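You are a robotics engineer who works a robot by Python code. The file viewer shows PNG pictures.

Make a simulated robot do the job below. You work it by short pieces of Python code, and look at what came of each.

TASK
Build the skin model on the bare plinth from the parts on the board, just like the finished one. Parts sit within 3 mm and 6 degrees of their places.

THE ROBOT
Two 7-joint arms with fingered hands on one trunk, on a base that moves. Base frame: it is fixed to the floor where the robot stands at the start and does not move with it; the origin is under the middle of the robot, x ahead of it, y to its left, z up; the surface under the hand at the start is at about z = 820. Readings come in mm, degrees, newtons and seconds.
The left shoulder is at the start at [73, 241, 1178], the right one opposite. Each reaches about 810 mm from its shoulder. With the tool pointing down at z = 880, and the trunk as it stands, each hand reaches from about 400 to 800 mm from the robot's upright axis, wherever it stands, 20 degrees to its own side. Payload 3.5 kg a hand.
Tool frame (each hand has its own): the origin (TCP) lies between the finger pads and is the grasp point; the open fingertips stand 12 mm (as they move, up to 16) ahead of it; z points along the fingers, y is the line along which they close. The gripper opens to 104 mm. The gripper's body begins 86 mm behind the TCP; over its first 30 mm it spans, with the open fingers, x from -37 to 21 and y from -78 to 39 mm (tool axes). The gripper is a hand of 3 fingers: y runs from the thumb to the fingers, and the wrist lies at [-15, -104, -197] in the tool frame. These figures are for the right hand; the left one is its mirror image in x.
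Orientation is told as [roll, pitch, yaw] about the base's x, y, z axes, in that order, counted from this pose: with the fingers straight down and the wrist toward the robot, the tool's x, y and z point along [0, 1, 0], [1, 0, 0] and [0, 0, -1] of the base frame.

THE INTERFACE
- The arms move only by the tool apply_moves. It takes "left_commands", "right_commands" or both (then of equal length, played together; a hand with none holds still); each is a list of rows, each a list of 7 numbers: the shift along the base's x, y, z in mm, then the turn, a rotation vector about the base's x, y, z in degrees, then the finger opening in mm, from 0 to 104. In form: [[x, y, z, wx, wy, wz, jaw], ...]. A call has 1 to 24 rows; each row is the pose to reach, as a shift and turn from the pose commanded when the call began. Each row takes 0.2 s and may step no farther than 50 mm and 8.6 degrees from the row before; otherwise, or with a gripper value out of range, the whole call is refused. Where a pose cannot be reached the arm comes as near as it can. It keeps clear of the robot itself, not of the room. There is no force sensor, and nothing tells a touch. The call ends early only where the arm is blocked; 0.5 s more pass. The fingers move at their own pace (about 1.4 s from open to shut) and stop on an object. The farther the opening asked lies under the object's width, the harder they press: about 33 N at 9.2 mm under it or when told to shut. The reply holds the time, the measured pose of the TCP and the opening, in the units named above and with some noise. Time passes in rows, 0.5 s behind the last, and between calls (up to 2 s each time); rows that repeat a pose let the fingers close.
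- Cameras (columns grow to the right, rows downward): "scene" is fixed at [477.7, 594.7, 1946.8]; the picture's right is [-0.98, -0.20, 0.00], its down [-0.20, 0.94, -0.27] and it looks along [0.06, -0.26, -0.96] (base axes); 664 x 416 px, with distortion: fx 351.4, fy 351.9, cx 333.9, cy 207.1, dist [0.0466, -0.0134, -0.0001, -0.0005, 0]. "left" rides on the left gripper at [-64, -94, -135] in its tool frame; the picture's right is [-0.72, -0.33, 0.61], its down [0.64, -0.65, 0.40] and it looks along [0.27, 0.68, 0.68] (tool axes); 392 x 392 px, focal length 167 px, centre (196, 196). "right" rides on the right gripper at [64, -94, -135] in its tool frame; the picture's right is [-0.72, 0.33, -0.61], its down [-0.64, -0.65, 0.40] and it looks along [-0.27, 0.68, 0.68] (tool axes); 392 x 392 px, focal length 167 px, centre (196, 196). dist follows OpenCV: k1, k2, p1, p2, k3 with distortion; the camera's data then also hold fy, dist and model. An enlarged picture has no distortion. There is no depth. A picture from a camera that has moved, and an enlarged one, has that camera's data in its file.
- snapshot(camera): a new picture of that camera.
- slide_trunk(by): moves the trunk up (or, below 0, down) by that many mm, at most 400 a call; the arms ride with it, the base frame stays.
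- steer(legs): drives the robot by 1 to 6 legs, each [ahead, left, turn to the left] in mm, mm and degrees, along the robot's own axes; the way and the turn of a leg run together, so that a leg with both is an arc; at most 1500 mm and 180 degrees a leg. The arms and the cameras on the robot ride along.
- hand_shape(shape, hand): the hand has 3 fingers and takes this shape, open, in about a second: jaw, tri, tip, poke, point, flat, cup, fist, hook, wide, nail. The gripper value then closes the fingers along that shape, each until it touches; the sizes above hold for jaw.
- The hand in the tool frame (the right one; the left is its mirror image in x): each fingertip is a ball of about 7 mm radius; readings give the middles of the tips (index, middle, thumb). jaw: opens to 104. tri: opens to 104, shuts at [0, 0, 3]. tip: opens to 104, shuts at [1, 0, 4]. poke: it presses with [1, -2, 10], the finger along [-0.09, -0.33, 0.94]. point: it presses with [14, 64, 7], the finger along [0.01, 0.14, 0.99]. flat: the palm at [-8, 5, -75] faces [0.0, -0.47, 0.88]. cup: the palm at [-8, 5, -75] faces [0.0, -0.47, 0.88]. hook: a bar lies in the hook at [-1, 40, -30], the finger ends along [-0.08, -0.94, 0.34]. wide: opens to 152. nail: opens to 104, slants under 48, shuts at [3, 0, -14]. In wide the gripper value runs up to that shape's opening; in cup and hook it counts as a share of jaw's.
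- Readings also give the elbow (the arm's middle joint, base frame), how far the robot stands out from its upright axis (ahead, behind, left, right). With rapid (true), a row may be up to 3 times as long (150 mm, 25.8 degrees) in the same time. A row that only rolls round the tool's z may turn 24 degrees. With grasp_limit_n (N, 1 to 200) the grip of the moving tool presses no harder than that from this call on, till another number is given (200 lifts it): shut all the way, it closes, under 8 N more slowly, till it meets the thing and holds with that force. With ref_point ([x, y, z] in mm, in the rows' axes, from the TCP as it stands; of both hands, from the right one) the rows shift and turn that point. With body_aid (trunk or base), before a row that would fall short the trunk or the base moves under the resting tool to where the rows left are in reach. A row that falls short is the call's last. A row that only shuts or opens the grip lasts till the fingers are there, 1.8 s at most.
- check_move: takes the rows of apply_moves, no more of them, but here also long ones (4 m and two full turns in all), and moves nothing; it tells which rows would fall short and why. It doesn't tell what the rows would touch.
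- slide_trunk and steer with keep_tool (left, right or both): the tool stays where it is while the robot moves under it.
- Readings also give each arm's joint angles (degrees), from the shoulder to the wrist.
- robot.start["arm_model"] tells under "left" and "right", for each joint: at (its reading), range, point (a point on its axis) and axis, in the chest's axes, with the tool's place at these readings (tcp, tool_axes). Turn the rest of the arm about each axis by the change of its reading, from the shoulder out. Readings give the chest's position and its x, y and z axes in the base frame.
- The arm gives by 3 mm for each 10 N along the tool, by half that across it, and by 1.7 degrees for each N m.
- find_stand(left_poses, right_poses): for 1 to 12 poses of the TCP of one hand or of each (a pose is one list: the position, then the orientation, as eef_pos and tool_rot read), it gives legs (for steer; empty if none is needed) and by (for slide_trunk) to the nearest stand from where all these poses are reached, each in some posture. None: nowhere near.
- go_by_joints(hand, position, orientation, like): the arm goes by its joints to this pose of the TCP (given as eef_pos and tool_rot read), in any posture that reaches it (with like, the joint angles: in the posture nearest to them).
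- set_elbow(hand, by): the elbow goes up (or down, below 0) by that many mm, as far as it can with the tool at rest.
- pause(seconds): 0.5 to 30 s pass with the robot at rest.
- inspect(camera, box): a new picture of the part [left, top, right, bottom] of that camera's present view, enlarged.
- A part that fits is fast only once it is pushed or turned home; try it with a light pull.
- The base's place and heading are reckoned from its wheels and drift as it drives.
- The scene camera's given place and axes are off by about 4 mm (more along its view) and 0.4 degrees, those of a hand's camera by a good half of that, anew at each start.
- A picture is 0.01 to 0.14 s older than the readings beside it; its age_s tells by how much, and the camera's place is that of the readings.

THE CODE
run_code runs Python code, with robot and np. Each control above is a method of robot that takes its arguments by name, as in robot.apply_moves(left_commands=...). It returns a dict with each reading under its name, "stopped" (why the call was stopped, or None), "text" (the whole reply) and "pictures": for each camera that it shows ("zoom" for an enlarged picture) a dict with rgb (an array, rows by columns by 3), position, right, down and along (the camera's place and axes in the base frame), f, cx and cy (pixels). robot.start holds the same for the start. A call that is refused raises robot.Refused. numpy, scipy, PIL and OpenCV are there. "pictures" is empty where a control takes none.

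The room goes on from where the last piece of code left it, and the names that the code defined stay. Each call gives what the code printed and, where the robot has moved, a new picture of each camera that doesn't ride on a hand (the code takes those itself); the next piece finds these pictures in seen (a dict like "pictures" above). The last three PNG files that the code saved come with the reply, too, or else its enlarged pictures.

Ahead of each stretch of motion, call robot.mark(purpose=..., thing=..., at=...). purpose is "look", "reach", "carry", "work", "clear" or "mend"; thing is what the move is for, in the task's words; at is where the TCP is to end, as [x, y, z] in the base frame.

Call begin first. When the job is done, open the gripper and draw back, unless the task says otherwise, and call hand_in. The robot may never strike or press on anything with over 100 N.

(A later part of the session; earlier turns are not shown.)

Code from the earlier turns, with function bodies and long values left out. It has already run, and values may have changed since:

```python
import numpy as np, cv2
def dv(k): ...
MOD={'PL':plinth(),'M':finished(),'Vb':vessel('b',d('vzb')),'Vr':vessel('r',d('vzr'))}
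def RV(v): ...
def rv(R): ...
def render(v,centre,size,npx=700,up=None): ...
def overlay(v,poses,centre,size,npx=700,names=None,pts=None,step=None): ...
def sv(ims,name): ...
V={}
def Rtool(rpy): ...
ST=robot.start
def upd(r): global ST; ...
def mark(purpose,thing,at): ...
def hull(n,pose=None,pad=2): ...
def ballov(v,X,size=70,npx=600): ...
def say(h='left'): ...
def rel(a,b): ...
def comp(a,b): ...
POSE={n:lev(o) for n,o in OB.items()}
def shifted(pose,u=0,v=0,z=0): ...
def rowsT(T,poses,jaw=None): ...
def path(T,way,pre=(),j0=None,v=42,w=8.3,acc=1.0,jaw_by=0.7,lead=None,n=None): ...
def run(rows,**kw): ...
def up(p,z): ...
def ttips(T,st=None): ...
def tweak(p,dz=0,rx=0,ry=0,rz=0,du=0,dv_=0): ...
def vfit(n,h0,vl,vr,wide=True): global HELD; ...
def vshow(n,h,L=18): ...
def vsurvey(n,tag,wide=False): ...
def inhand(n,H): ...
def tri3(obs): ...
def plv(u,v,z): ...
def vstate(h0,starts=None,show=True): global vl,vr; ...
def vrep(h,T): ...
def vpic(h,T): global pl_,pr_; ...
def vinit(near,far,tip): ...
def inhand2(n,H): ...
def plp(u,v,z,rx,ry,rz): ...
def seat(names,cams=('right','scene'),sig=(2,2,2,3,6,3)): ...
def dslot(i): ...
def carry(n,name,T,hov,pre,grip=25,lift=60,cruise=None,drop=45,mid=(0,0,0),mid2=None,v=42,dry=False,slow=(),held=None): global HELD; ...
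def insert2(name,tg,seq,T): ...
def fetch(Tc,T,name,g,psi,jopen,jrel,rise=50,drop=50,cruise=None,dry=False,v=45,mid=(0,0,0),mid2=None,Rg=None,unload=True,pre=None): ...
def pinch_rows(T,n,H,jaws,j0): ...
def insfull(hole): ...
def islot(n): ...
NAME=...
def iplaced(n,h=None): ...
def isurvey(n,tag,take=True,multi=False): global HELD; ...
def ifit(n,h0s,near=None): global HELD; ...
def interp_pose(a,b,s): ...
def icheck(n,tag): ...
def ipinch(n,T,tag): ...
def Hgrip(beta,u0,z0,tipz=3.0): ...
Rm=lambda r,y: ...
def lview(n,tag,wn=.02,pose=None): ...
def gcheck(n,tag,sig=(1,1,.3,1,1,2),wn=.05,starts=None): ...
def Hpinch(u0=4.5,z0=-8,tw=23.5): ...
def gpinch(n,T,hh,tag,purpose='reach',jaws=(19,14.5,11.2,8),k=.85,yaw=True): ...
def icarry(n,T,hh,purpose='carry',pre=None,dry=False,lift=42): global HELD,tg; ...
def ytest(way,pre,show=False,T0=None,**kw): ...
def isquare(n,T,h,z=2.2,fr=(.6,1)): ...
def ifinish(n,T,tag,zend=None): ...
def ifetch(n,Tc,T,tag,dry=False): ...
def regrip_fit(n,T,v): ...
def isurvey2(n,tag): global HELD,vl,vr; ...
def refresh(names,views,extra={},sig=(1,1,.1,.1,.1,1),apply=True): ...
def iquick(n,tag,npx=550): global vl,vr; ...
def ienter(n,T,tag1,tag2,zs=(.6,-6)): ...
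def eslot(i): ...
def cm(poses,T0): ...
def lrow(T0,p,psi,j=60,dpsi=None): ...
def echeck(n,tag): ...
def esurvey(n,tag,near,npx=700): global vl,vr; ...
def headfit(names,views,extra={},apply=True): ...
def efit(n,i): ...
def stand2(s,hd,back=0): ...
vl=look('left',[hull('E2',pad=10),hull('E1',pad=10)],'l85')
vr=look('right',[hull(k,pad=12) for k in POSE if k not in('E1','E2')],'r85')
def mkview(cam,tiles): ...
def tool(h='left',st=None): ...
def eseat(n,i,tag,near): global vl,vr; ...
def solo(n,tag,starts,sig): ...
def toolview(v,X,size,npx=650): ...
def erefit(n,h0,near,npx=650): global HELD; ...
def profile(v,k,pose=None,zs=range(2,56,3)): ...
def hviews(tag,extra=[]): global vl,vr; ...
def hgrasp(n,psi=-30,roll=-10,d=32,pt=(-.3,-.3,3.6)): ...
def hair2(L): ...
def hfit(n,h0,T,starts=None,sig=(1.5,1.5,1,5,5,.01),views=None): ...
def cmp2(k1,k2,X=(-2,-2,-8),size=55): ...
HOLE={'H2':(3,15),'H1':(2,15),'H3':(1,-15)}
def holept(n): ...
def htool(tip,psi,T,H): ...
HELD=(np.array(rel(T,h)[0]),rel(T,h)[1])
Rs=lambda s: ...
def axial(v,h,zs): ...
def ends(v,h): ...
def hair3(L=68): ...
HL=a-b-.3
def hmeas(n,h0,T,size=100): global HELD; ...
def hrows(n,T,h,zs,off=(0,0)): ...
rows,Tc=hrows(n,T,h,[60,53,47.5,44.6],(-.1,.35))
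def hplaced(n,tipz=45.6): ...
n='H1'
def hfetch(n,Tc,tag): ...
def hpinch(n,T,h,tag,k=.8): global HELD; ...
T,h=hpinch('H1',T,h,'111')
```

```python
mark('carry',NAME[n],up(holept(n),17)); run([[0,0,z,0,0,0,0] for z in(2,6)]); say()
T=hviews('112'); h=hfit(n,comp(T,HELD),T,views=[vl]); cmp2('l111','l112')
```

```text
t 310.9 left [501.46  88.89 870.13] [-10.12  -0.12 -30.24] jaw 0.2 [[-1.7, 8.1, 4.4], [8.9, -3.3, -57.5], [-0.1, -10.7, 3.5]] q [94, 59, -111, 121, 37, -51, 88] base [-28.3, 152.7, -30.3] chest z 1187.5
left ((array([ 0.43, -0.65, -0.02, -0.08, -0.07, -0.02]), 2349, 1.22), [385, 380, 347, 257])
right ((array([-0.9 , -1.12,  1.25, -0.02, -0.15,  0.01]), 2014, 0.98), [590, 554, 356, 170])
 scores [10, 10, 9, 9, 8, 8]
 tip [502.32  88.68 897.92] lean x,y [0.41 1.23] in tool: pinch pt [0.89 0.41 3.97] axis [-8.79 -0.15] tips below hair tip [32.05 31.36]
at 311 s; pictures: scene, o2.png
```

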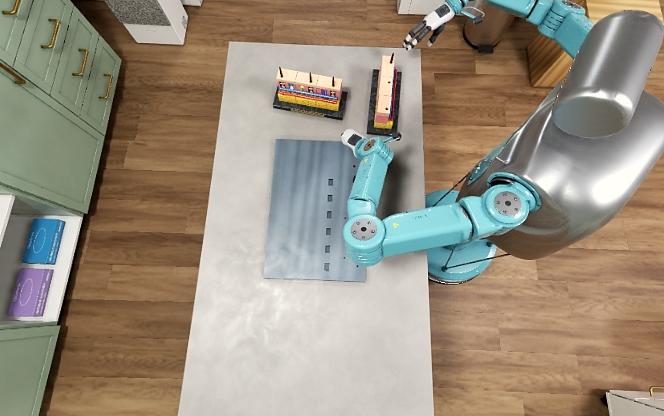

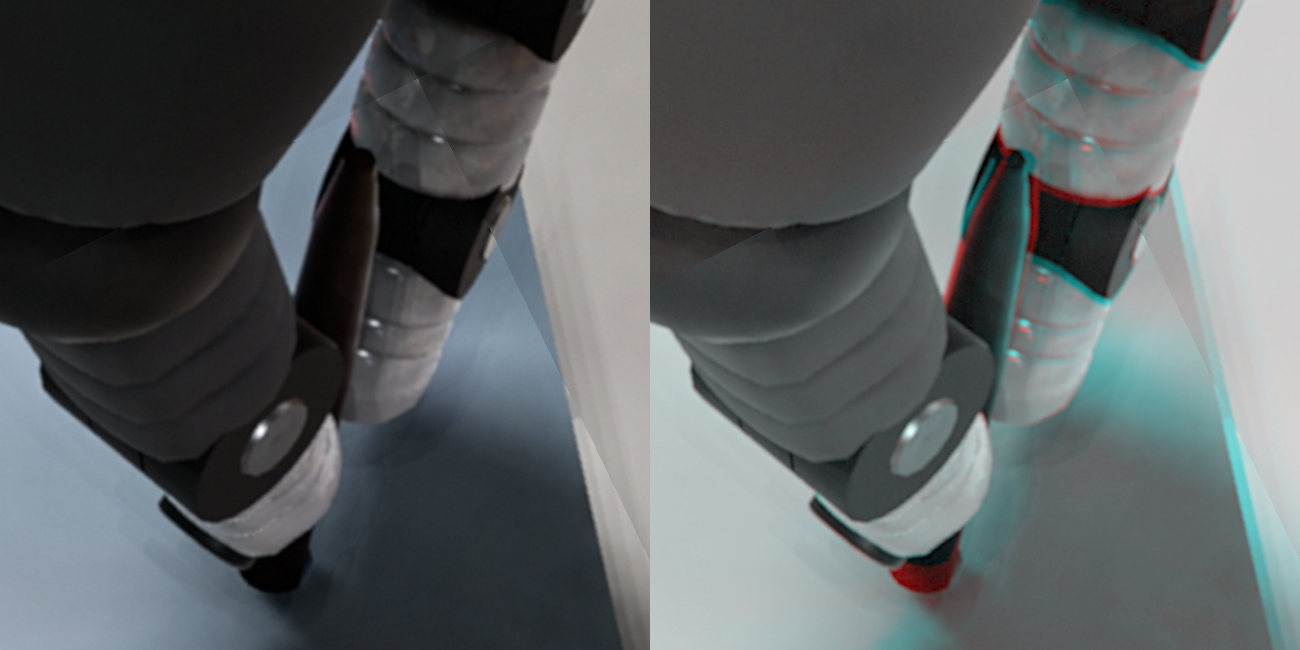

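```python
upd(robot.pause(seconds=1.5)); say(); T=hviews('113'); cmp2('l112','l113')
```

```text
t 312.4 left [501.41  88.7  870.18] [-10.14  -0.12 -30.24] jaw 0.2 [[-1.7, 8.1, 4.4], [8.9, -3.3, -57.5], [-0.1, -10.7, 3.5]] q [94, 59, -111, 121, 37, -51, 88] base [-28.3, 152.7, -30.3] chest z 1187.5
left ((array([ 0.13, -0.51, -0.21, -0.1 , -0.09, -0.04]), 2339, 1.2), [387, 382, 348, 268])
right ((array([-0.91, -1.2 ,  1.25, -0.02, -0.15,  0.  ]), 1991, 1.01), [580, 549, 347, 165])
at 312 s; pictures: scene, o2.png
```

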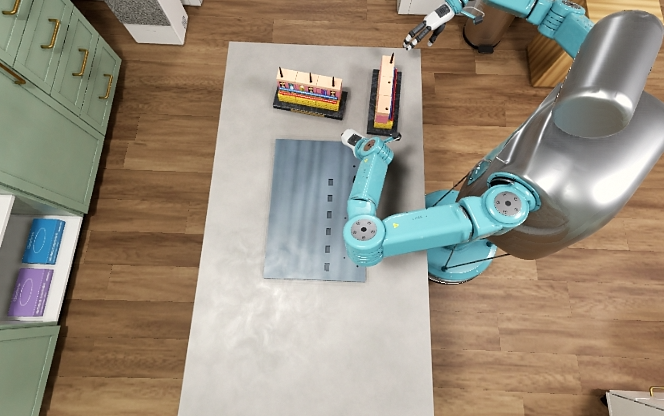

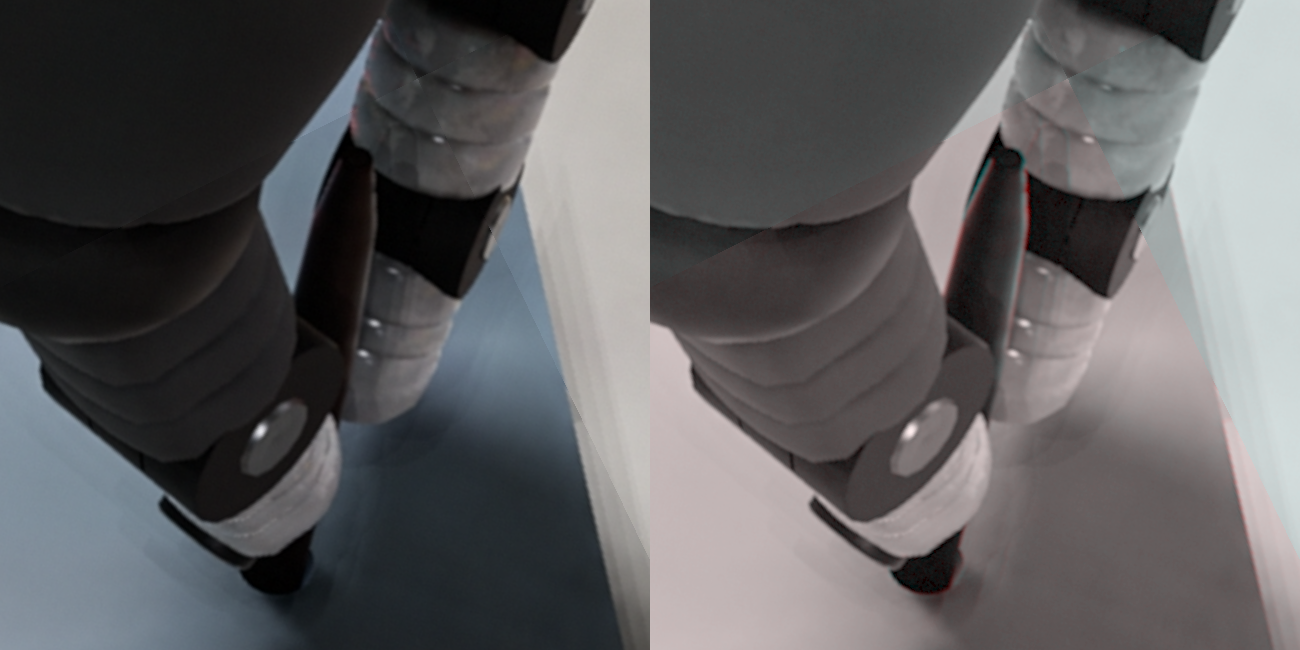

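```python
def hcarry(n,T,H,psi=-40,pre=(4,11,22)):
    global HELD
    HELD=H; tp=htool(up(holept(n),HL+9),psi,T,HELD); p=T[0]; Rs=lambda s: RV(rv(tp[1]@T[1].T)*s)@T[1]
    way=[(up(p,45),T[1],None),((p[0]-10,p[1]-47,975),Rs(.2),None)]
    if tp[0][1]<-100: way.append(((458,-30,1001),Rs(.6),None))
    way+=[(tp[0]+[6,36,14],tp[1],None),(tp[0],tp[1],None)]
    rows=path(T,way,pre=[[0,0,z,0,0,0,0] for z in pre],v=40,lead=1,acc=1.7); print(len(rows)); print(np.round(np.array(rows)[:,:3]+p).tolist())
    mark('carry',NAME[n],tp[0]); run(rows); POSE.pop(n); MOD[n]=hair2(68); say()
def hsurvey(n,tag,big=False):
    e='E%d'%HOLE[n][0]; T=hviews(tag,[hull(e)]); h0=comp(T,HELD)
    if big:
        gp=shifted(h0,z=-32); h0=hfit(n,h0,T,starts=[shifted(tweak(gp,0,rx,ry),z=32) for rx in(-6,-3,0,3,6) for ry in(-6,-3,0,3,6)],sig=(1.5,1.5,.01,5,5,.01)); refresh([e],[vl,vr],{n:h0})
    return T,hmeas(n,h0,T)
Rax=lambda ax,ay: RV(np.degrees(np.cross([0,0,-1.],np.radians([ax,ay,0]))))@np.diag([-1,1,-1.])
Rr=Rax(-8.5,1.5); H=(np.array([.9,-.2,3.7])+Rr[:,2]*32,Rr); print(Rr[:,2])
hcarry('H1',T,H); T,h=hsurvey('H1','114',True)
```

```text
[-0.15  0.03 -0.99]
13
[[502.0, 88.0, 874.0], [502.0, 88.0, 881.0], [502.0, 88.0, 892.0], [502.0, 88.0, 910.0], [499.0, 75.0, 943.0], [494.0, 50.0, 969.0], [483.0, 20.0, 986.0], [467.0, -10.0, 998.0], [453.0, -43.0, 1002.0], [442.0, -78.0, 1003.0], [437.0, -104.0, 1001.0], [434.0, -120.0, 994.0], [433.0, -127.0, 989.0]]
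t 315.4 left [ 434.1  -127.78  989.26] [ -8.4   -1.36 -39.54] jaw 0.2 [[-1.6, 6.6, 3.6], [8.9, -3.3, -57.5], [-0.1, -10.7, 3.5]] q [108, 20, -102, 101, 60, -64, 86] base [-28.3, 152.7, -30.3] chest z 1182.7
left ((array([ 0.55,  0.13, -1.5 ,  0.04, -0.12,  0.06]), 2084, 1.16), [565, 563, 359, 227])
right ((array([-0.78, -1.09,  1.3 , -0.04, -0.16, -0.  ]), 2035, 1.01), [597, 556, 367, 181])
 scores [62, 62, 60, 60, 60, 59]
 tip [ 433.04 -128.28 1017.6 ] lean x,y [-1.26 -2.1 ] in tool: pinch pt [ 0.76 -0.12  4.05] axis [-10.65   1.79] tips below hair tip [30.91 31.62]
 fit E2 [('l', 177, 0.44), ('r', 185, 0.56)] sd [0.04 0.04 0.03 0.06 0.07 0.09]
E2 moved [-0.03  0.04  0.1   0.   -0.12  0.06]
 scores [63, 63, 62, 62, 62, 61]
 tip [ 433.02 -128.32 1017.46] lean x,y [-1.28 -2.15] in tool: pinch pt [ 0.77 -0.12  4.2 ] axis [-10.7   1.8] tips below hair tip [30.76 31.48]
 ends -0.05000000000001403 -0.3000000000000824
 axis at hole level minus hole [1.41 1.59] foot above top 9.124051776272609 tip above top 78.70770835834492
at 315 s; pictures: scene, o1.png
```

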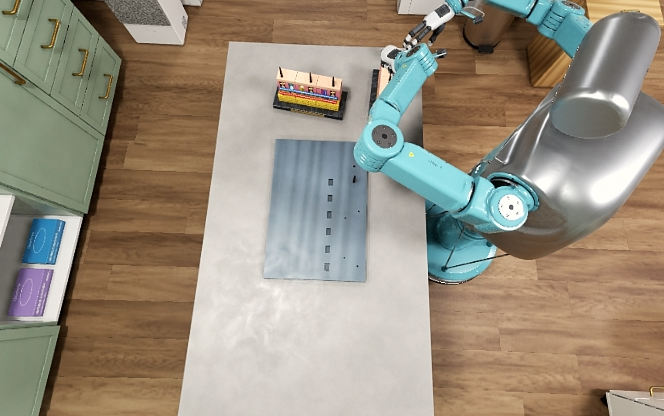

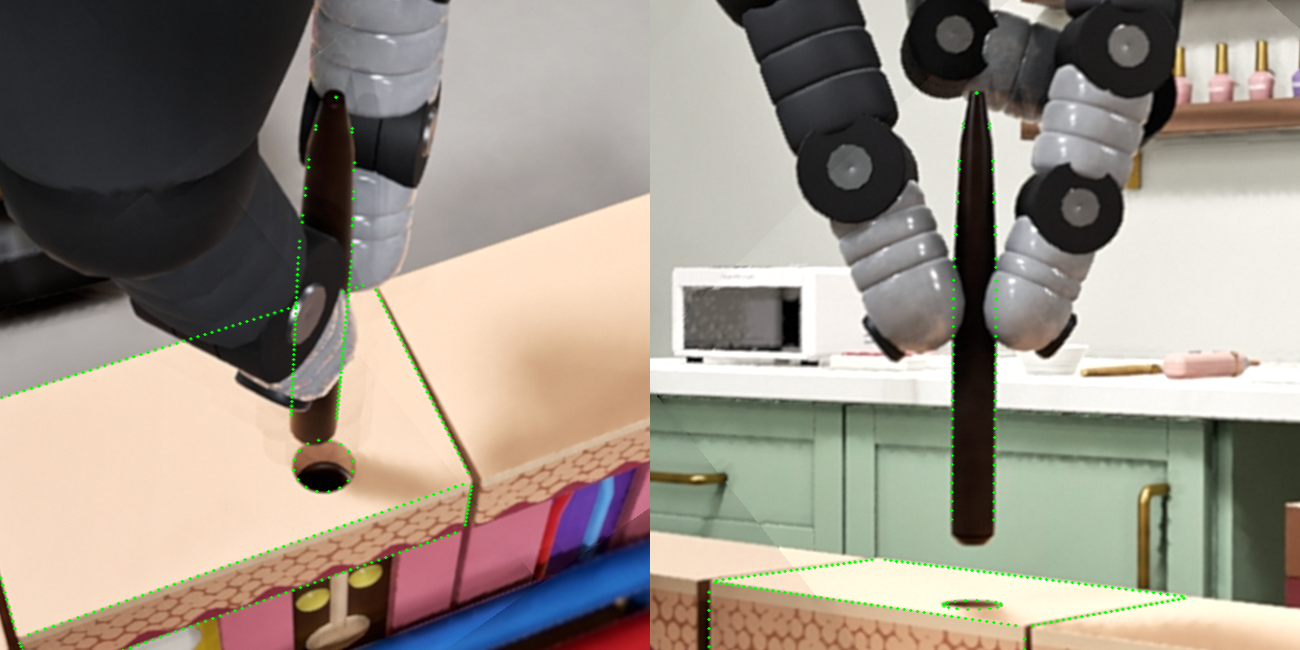

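```python
rows,Tc=hrows(n,T,h,[HL+6,HL+2.5,HL-4],(0,0)); mark('work',NAME[n],up(holept(n),17)); run(rows); say()
MOD[n]=hair2(63); T,h=hsurvey(n,'115')
```

```text
t 316.3 left [ 432.87 -126.55  976.25] [-10.91  -1.98 -39.88] jaw 0.2 [[-1.6, 6.6, 3.6], [8.9, -3.3, -57.5], [-0.1, -10.7, 3.5]] q [106, 22, -102, 103, 56, -61, 88] base [-28.3, 152.7, -30.3] chest z 1182.7
left ((array([ 0.94, -0.72, -0.13,  0.06, -0.1 , -0.  ]), 1981, 1.21), [551, 548, 361, 200])
right ((array([-0.87, -1.15,  1.37, -0.03, -0.17,  0.02]), 2003, 0.97), [584, 548, 360, 163])
 scores [55, 54, 54, 54, 53, 53]
 tip [ 432.47 -126.88 1003.76] lean x,y [-0.11  0.28] in tool: pinch pt [ 0.68 -0.42  4.43] axis [-10.65   1.9 ] tips below hair tip [30.53 31.28]
 ends 0.19999999999998508 4.149999999999665
 axis at hole level minus hole [-0.78 -0.25] foot above top -4.259663965333516 tip above top 65.38934201105246
at 316 s; pictures: scene, o1.png
```

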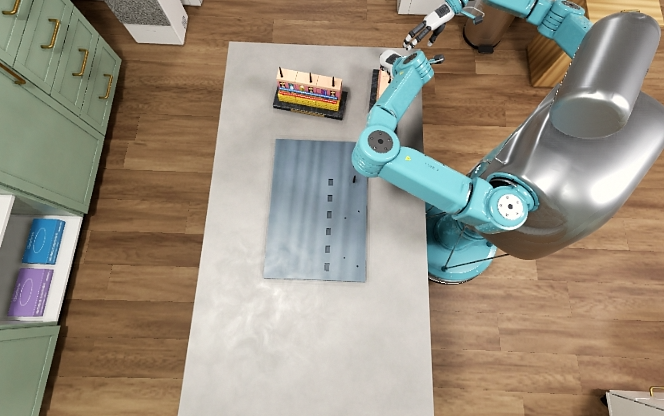

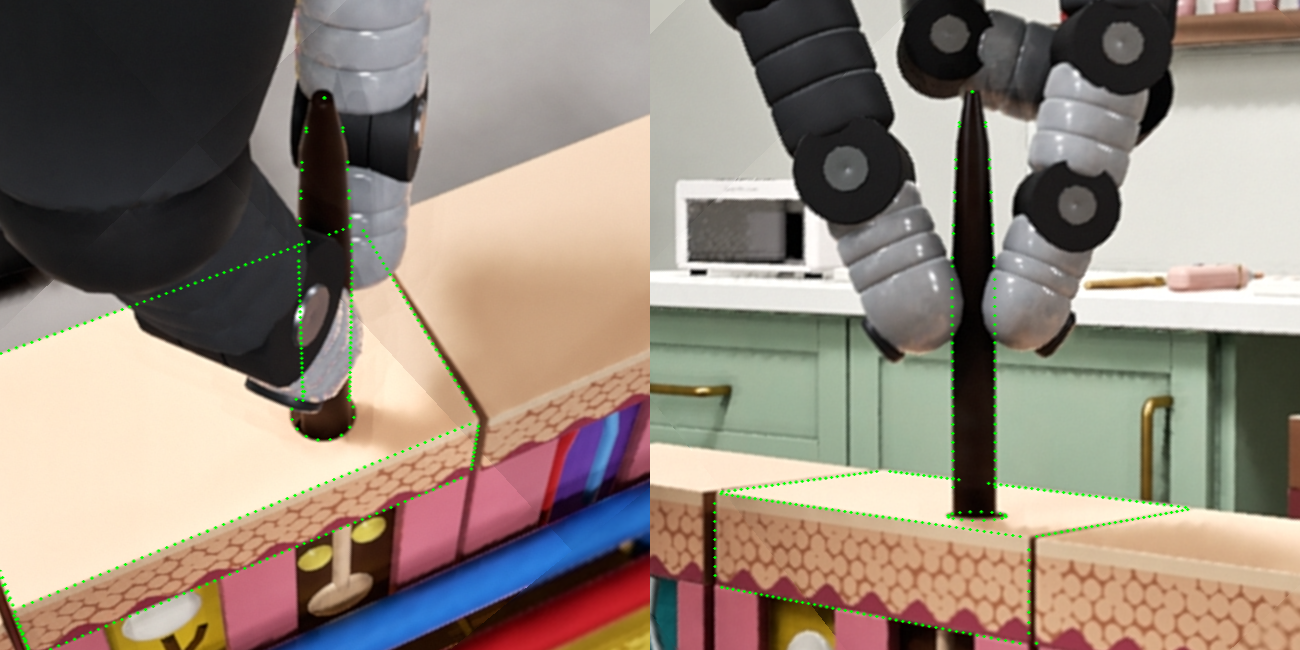

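```python
rows,Tc=hrows(n,T,h,[61,53,47.5,44.6],(0,0)); run(rows); say()
MOD[n]=hair2(44); T,h=hsurvey(n,'116')
```

```text
t 317.4 left [ 433.58 -127.07  956.  ] [-10.66  -1.72 -39.83] jaw 0.2 [[-1.6, 6.6, 3.6], [8.9, -3.3, -57.5], [-0.1, -10.7, 3.5]] q [103, 21, -103, 102, 54, -60, 88] base [-28.3, 152.7, -30.3] chest z 1185.3
left ((array([ 0.01,  0.04, -0.61,  0.09, -0.18,  0.06]), 1844, 1.16), [533, 532, 415, 159])
right ((array([-0.96, -1.36,  0.89, -0.03, -0.14, -0.02]), 2003, 1.02), [582, 469, 346, 184])
 scores [40, 39, 39, 38, 38, 38]
 tip [ 433.95 -126.14  984.02] lean x,y [2.1 1.9] in tool: pinch pt [-0.1  -0.58  4.4 ] axis [-7.65  2.21] tips below hair tip [30.73 31.5 ]
 ends 0.5499999999999838 -1.9999999999999858
 axis at hole level minus hole [-1.09 -0.7 ] foot above top -23.571704230677028 tip above top 45.993421904090724
at 317 s; pictures: scene, o1.png
```

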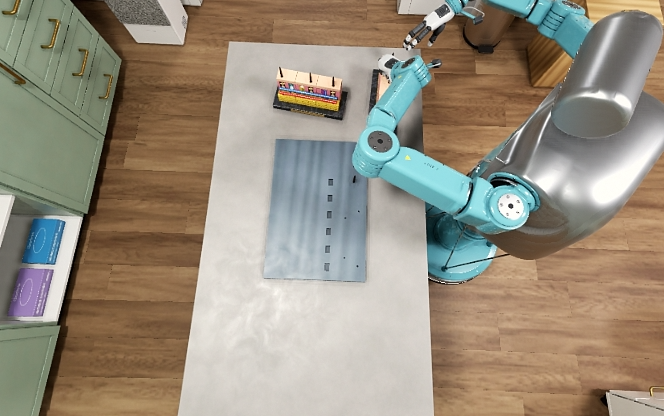

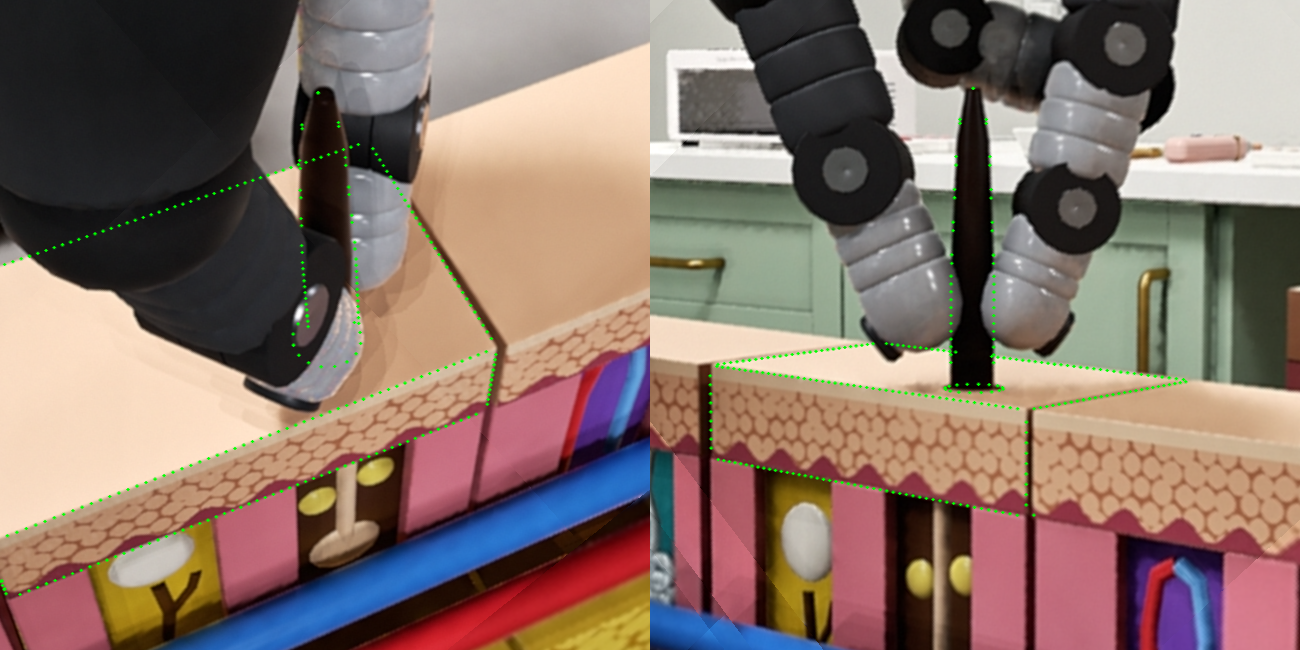

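```python
hplaced('H1'); n='H3'
def hgrasp(n,psi=-30,roll=-10,d=32,pt=(-.6,-.4,3.6)):
    R=Rtool([roll,0,psi]); return shifted(POSE[n],z=-d)[0]-R@np.array(pt),R
A=hgrasp(n); p=Tc[0]; Rs=lambda s: RV(rv(A[1]@Tc[1].T)*s)@Tc[1]
way=[(up(p,52),Tc[1],20),((462,0,1005),Rs(.4),20),((486,145,955),Rs(.9),20),(up(A[0],48),A[1],20),(A[0],A[1],18)]
rows=path(Tc,way,pre=[[0,0,.8,0,0,0,0],[0,0,.8,0,0,0,20],[0,0,16,0,0,0,20],[0,0,42,0,0,0,20]],v=44,lead=.5,acc=2.2); print(len(rows)); print(np.round(np.array(rows)[:,:3]+p).tolist())
mark('reach',NAME[n],A[0]); run(rows); say()
T=hviews('117',[hull(k,pad=6) for k in('H1','H2')]); print('hair in tool',rel(T,shifted(POSE[n],z=-32))[0],ST['left_fingertips'])
h=hfit(n,POSE[n],T,starts=[POSE[n]],sig=(1,1,.01,.3,.3,.01))
sv([overlay(vl,{**POSE,n:h},T[0],60,600,[n]),overlay(vr,{**POSE,n:h},T[0],90,600,[n]),overlay(vr,POSE,up(holept('H1'),15),90,600,['H1','E2'])],'o1')
```

```text
16
[[434.0, -127.0, 956.0], [434.0, -127.0, 956.0], [434.0, -127.0, 971.0], [434.0, -127.0, 997.0], [438.0, -109.0, 1007.0], [448.0, -67.0, 1007.0], [457.0, -25.0, 1006.0], [465.0, 16.0, 1004.0], [474.0, 57.0, 994.0], [481.0, 97.0, 979.0], [486.0, 135.0, 960.0], [485.0, 172.0, 939.0], [485.0, 196.0, 915.0], [485.0, 197.0, 890.0], [485.0, 197.0, 872.0], [485.0, 197.0, 864.0]]
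t 321.9 left [485.47 196.4  863.17] [ -9.83   0.25 -30.23] jaw 17.1 [[0.5, 17.8, 3.2], [8.6, -2.9, -46.8], [0.0, -17.0, 3.7]] q [94, 81, -115, 130, 34, -44, 77] base [-28.3, 152.7, -30.3] chest z 1187.5
left ((array([ 0.6 , -0.18,  0.2 , -0.02, -0.12, -0.1 ]), 1806, 1.08), [217, 215, 179, 129])
right ((array([-0.8 , -1.02,  1.56,  0.  , -0.21,  0.06]), 2016, 1.05), [581, 490, 347, 147])
hair in tool [-0.88 -1.04  2.58] [[0.5, 17.8, 3.2], [8.6, -2.9, -46.8], [0.0, -17.0, 3.7]]
 scores [68]
 tip [483.25 195.3  892.22] lean x,y [0.17 0.2 ] in tool: pinch pt [-1.55 -1.2   2.7 ] axis [-9.53 -0.2 ] tips below hair tip [32.9  33.19]
at 322 s; pictures: scene, o1.png
```

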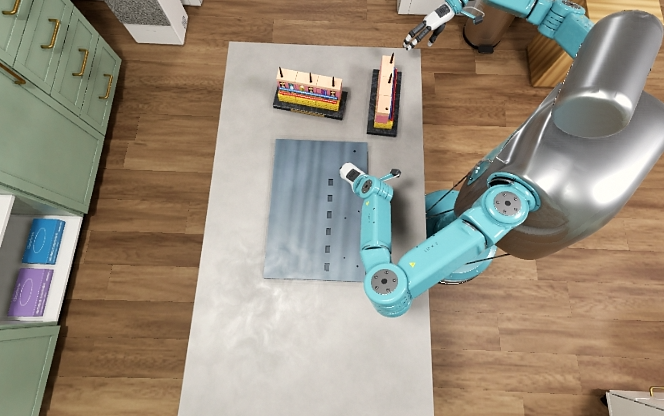

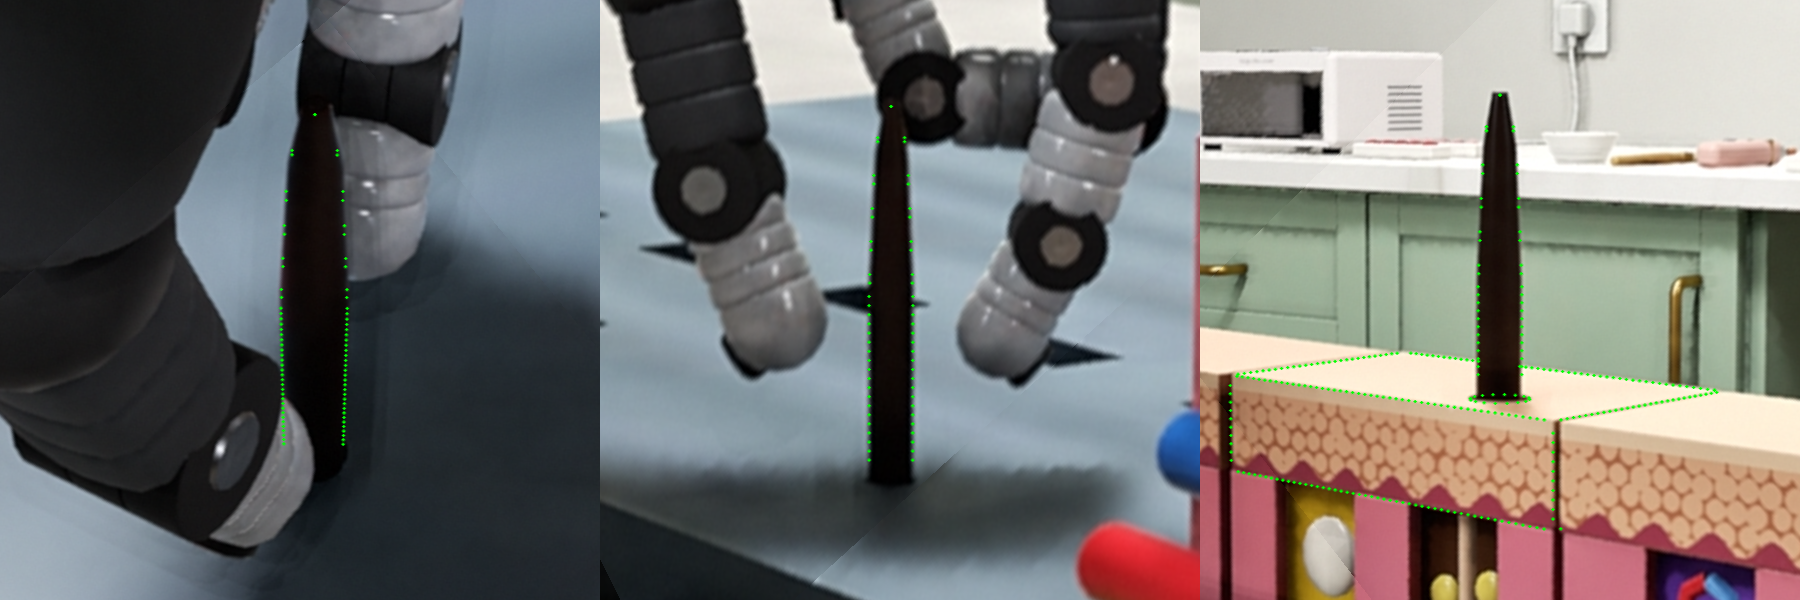

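```python
dl=T[1]@np.array([-.35,0,0]); run([list(dl)+[0,0,0,0],list(dl)+[0,0,0,0],list(dl)+[0,0,0,0]],grasp_limit_n=5); say()
T=hviews('118'); h=hfit(n,h,T); HELD=rel(T,h)
a=toolview(V['l106'],(-2,-2,-8),55); b=toolview(vl,(-2,-2,-8),55); f=lambda im: (255*(cv2.cvtColor(im,cv2.COLOR_RGB2GRAY)/255.)**.55).astype(np.uint8); sv([overlay(vr,{**POSE,n:h},T[0],80,650,[n]),np.dstack([f(a),f(b),f(b)])],'o1')
```

```text
t 323.4 left [484.74 196.34 863.07] [ -9.83   0.22 -30.21] jaw 0.2 [[-2.3, 4.6, 4.0], [8.9, -3.1, -51.7], [0.5, -11.7, 4.3]] q [94, 81, -115, 130, 34, -44, 77] base [-28.3, 152.7, -30.3] chest z 1187.5
left ((array([ 0.58, -0.24,  0.61, -0.07, -0.08, -0.07]), 1814, 1.2), [211, 196, 153, 138])
right ((array([-0.77, -0.99,  1.41,  0.01, -0.21,  0.06]), 2022, 1.04), [590, 555, 366, 162])
 scores [21, 21, 21, 20, 19, 18]
 tip [483.07 195.07 891.19] lean x,y [ 0.62 -2.31] in tool: pinch pt [-0.26 -2.71  3.55] axis [-11.44   1.46] tips below hair tip [31.85 33.12]
at 323 s; pictures: scene, o1.png
```

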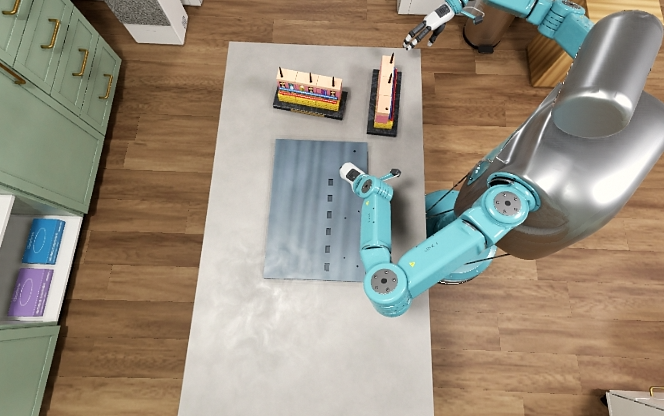

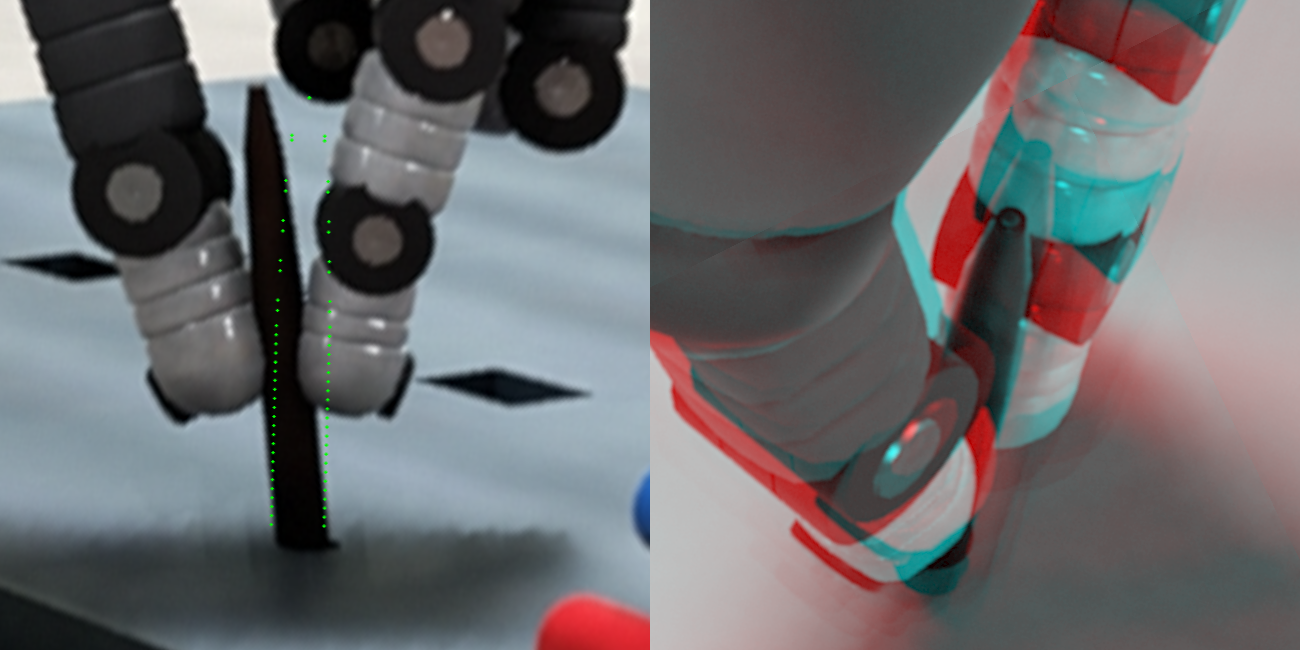

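```python
yb=T[1][:,1].copy(); yb[2]=0; base=shifted(POSE[n],z=-62)
starts=[(base[0]+RV(np.degrees(np.cross([0,0,1.],-yb))*np.radians(a))@RV([0,0,0])@[0,0,62]+[0,0,1],RV(np.degrees(np.cross([0,0,1.],-yb))*np.radians(a))) for a in(4,5,6,7,8)]
h=hfit(n,h,T,starts=starts,sig=(1.5,1.5,1,3,3,.01)); print(ST['left_fingertips'])
X=ttips(T); sv([overlay(vl,{**POSE,n:h},T[0],55,650,[n]),overlay(vr,{**POSE,n:h},T[0],80,650,[n]),ballov(vl,X[[0,2]],50,650)],'o1')
```

```text
scores [40, 38, 36, 36, 27]
 tip [478.15 199.56 892.49] lean x,y [-3.79  4.98] in tool: pinch pt [-1.37 -5.06  2.26] axis [-7.35 -6.02] tips below hair tip [34.61 33.55]
[[-2.3, 4.6, 4.0], [8.9, -3.1, -51.7], [0.5, -11.7, 4.3]]
at 323 s; pictures: o1.png
```

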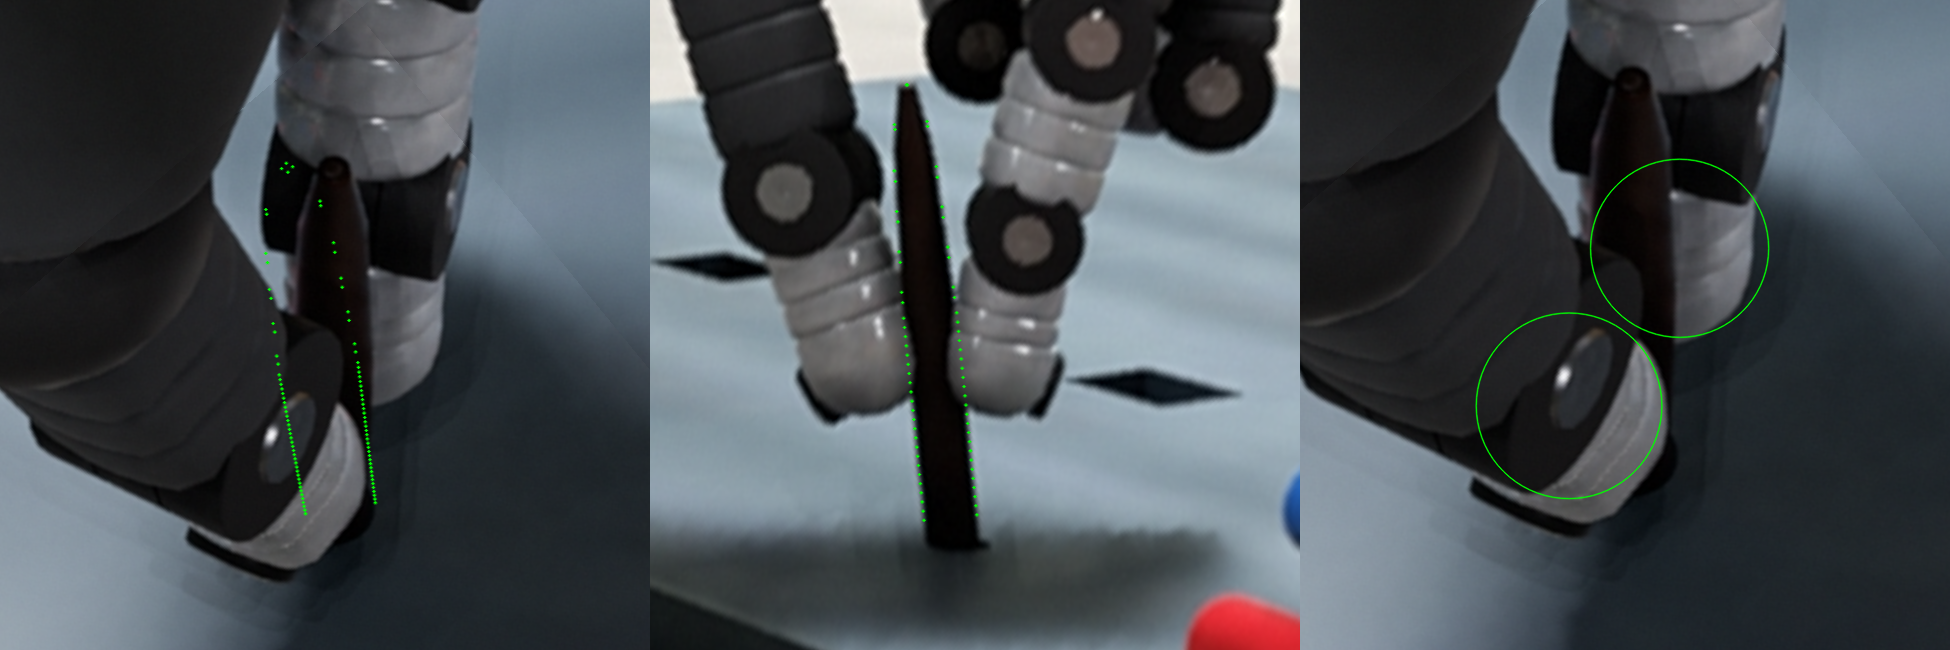

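```python
_,pl=render(vl,T[0],55,650); _,pr=render(vr,T[0],80,650)
def rayof(pc,u,v): d_=pc['along']+pc['right']*(u-pc['cx'])/pc['f']+pc['down']*(v-pc['cy'])/pc['f']; return pc['position'],d_/np.linalg.norm(d_)
def trir(rs):
    A_=sum(np.eye(3)-np.outer(d_,d_) for o,d_ in rs); b_=sum((np.eye(3)-np.outer(d_,d_))@o for o,d_ in rs); return np.linalg.solve(A_,b_)
tip=trir([rayof(pl,334,167),rayof(pr,257,86)]); ft=np.r_[POSE[n][0][:2],dv('zb')]+[-.4,.3,0]; ax=(tip-ft)/np.linalg.norm(tip-ft); print(tip,np.degrees(ax))
h=hfit(n,h,T,starts=[(tip,RV(np.degrees(np.cross([0,0,1.],ax))))],sig=(.7,.7,.5,1.5,1.5,.01))
sv([overlay(vl,{**POSE,n:h},T[0],55,650,[n]),overlay(vr,{**POSE,n:h},T[0],80,650,[n])],'o1')
```

```text
[476.9  196.42 893.05] [-6.24  0.42 56.95]
 scores [41]
 tip [476.76 196.63 892.99] lean x,y [-6.14 -0.16] in tool: pinch pt [-1.54 -5.1   1.79] axis [-12.9   -5.47] tips below hair tip [34.89 34.26]
at 323 s; pictures: o1.png
```

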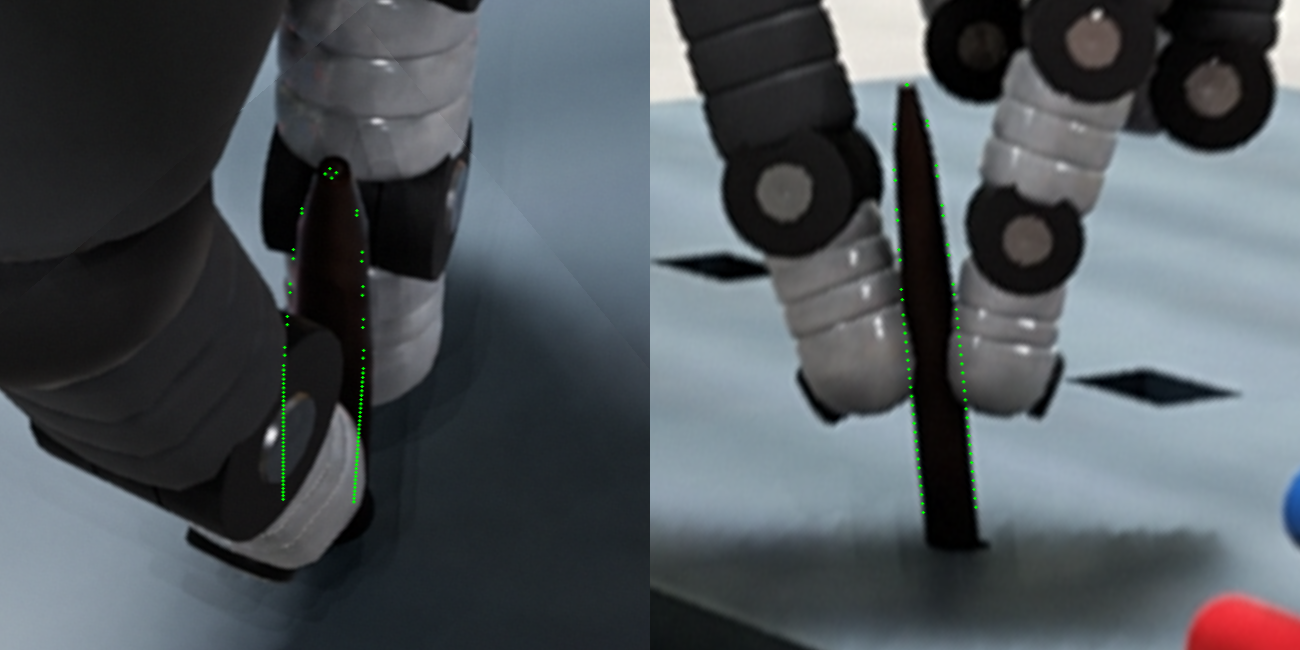

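```python
hh=(h[0],RV(np.degrees(np.cross([0,0,1.],ax)))); HELD=rel(T,hh); Rc_=RV(np.degrees(np.cross(ax,[0,0,1.])))
ft0=np.r_[POSE[n][0][:2],dv('zb')]; fh=shifted(hh,z=-(hh[0][2]-dv('zb'))/ax[2])[0]; print(fh-ft0)
def turned(s,z): Rq=RV(rv(Rc_)*s); return fh+(ft0-fh)*s*.7+Rq@(T[0]-fh)+[0,0,z],Rq@T[1]
mark('carry',NAME[n],up(holept(n),17)); run(rowsT(T,[turned(.6,.3),turned(1,2),turned(1,6)])); say()
T=hviews('119'); h=hfit(n,comp(T,HELD),T); cmp2('l118','l119'); sv([overlay(vl,{**POSE,n:h},T[0],55,600,[n]),overlay(vr,{**POSE,n:h},T[0],80,600,[n])],'o1')
```

```text
[-0.56  0.51 -0.  ]
t 324.4 left [487.08 195.43 868.88] [-12.67   6.19 -30.21] jaw 0.2 [[-2.1, 3.9, 4.0], [8.2, -3.0, -56.7], [0.5, -11.7, 4.3]] q [97, 80, -114, 126, 51, -43, 68] base [-28.3, 152.7, -30.3] chest z 1187.5
left ((array([ 0.66, -1.24,  1.65, -0.03, -0.15, -0.08]), 1769, 1.04), [201, 190, 150, 81])
right ((array([-0.72, -1.07,  1.46,  0.  , -0.21,  0.06]), 2030, 1.05), [597, 574, 380, 198])
 scores [40, 40, 39, 39, 39, 38]
 tip [483.13 196.33 898.72] lean x,y [0.92 1.3 ] in tool: pinch pt [-1.65 -5.05  2.42] axis [-10.85  -5.96] tips below hair tip [34.39 33.55]
at 324 s; pictures: scene, o2.png, o1.png
```

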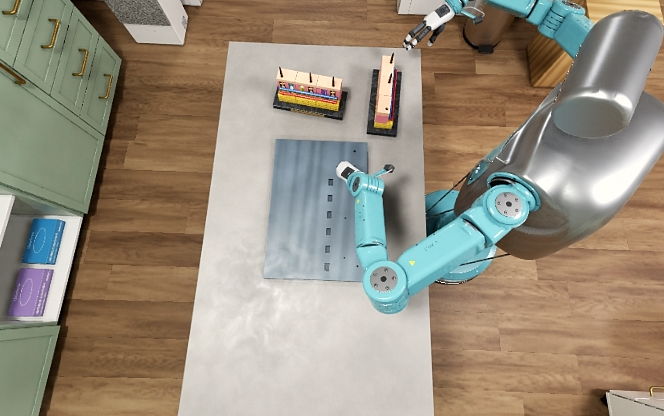

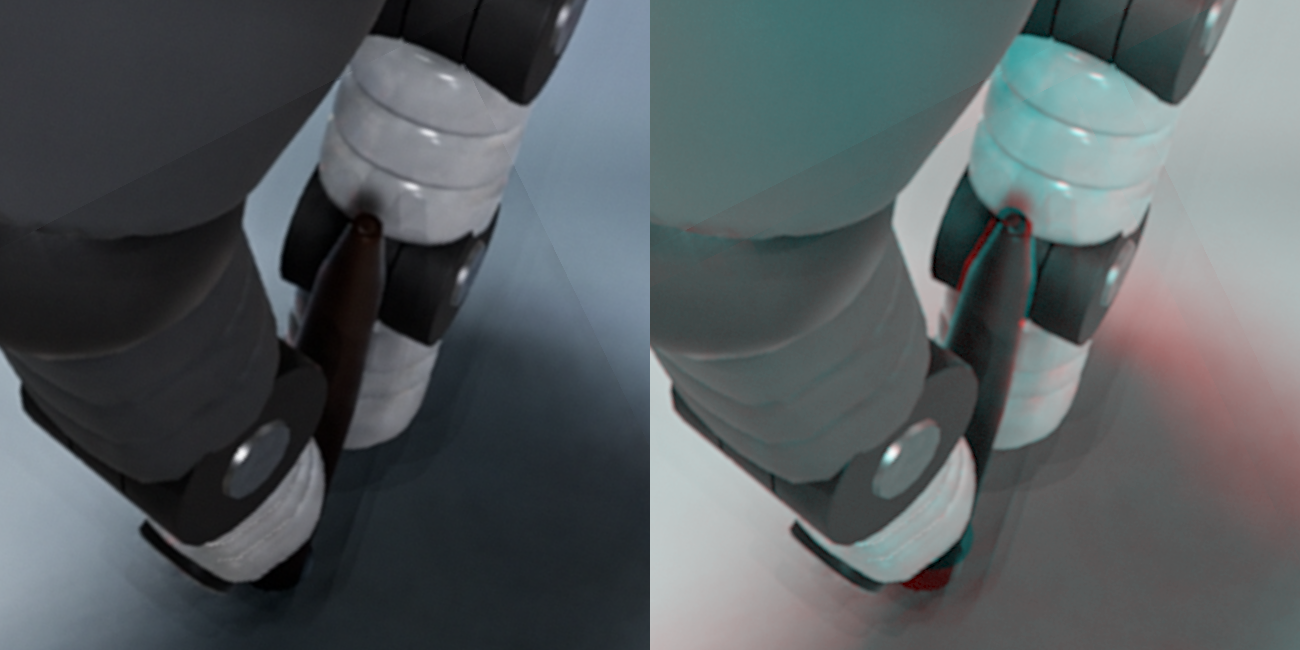

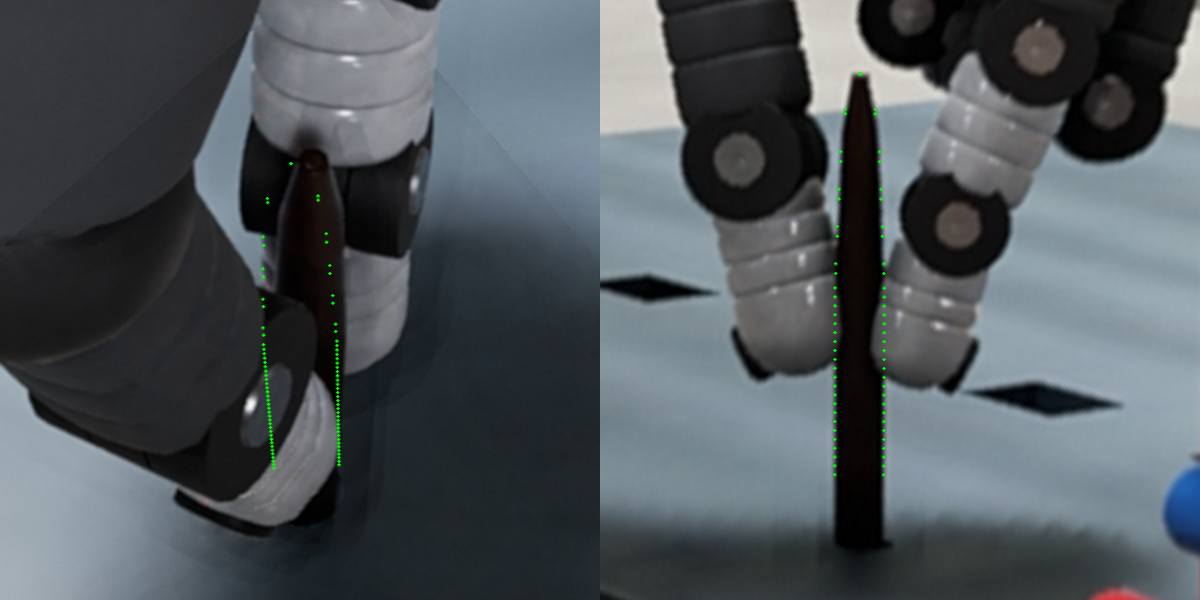

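```python
_,pl=render(vl,T[0],55,600); _,pr=render(vr,T[0],80,600)
tip=trir([rayof(pl,313,160),rayof(pr,260,74)]); ft=np.r_[POSE[n][0][:2],dv('zb')]+[-.6,.2,0]; ax=(tip-ft)/np.linalg.norm(tip-ft); print(tip,np.degrees(ax))
H=rel(T,(tip,RV(np.degrees(np.cross([0,0,1.],ax)))))
hcarry('H3',T,H,psi=-36); T,h=hsurvey('H3','120',True)
```

```text
[482.58 194.76 899.12] [-0.4  -1.02 57.29]
13
[[488.0, 195.0, 872.0], [488.0, 195.0, 879.0], [488.0, 195.0, 890.0], [488.0, 195.0, 909.0], [486.0, 183.0, 943.0], [480.0, 157.0, 969.0], [472.0, 124.0, 983.0], [461.0, 90.0, 991.0], [450.0, 55.0, 996.0], [440.0, 20.0, 1000.0], [434.0, -7.0, 999.0], [432.0, -23.0, 991.0], [431.0, -31.0, 986.0]]
t 327.5 left [430.4  -29.3  986.23] [-13.78   5.85 -36.03] jaw 0.2 [[-2.1, 3.9, 4.0], [8.6, -3.0, -54.0], [-0.9, -12.6, 3.7]] q [109, 38, -104, 117, 65, -61, 87] base [-28.3, 152.7, -30.3] chest z 1188.7
left ((array([ 0.05,  0.57, -0.01,  0.23, -0.14, -0.08]), 1888, 1.14), [565, 563, 437, 171])
right ((array([-0.64, -0.99,  1.11, -0.01, -0.2 ,  0.03]), 2000, 1.03), [584, 558, 361, 200])
 scores [59, 45, 45, 42, 41, 41]
 tip [ 428.97  -30.99 1016.8 ] lean x,y [ 4.13 -4.13] in tool: pinch pt [-1.37 -3.54  1.81] axis [-14.56   0.25] tips below hair tip [33.9  33.99]
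 fit E1 [('l', 158, 0.35), ('r', 152, 0.66)] sd [0.05 0.04 0.04 0.07 0.08 0.09]
E1 moved [ 0.04 -0.03  0.14 -0.03  0.05  0.  ]
 scores [60, 60, 58, 58, 58, 57]
 tip [ 429.23  -30.6  1016.87] lean x,y [ 5.69 -1.71] in tool: pinch pt [-2.5  -3.48  2.01] axis [-11.76   0.09] tips below hair tip [34.02 34.  ]
 ends -0.7000000000000117 -0.6000000000000654
 axis at hole level minus hole [-3.99  1.67] foot above top 8.370010839601605 tip above top 77.64433427588176
at 327 s; pictures: scene, o1.png
```

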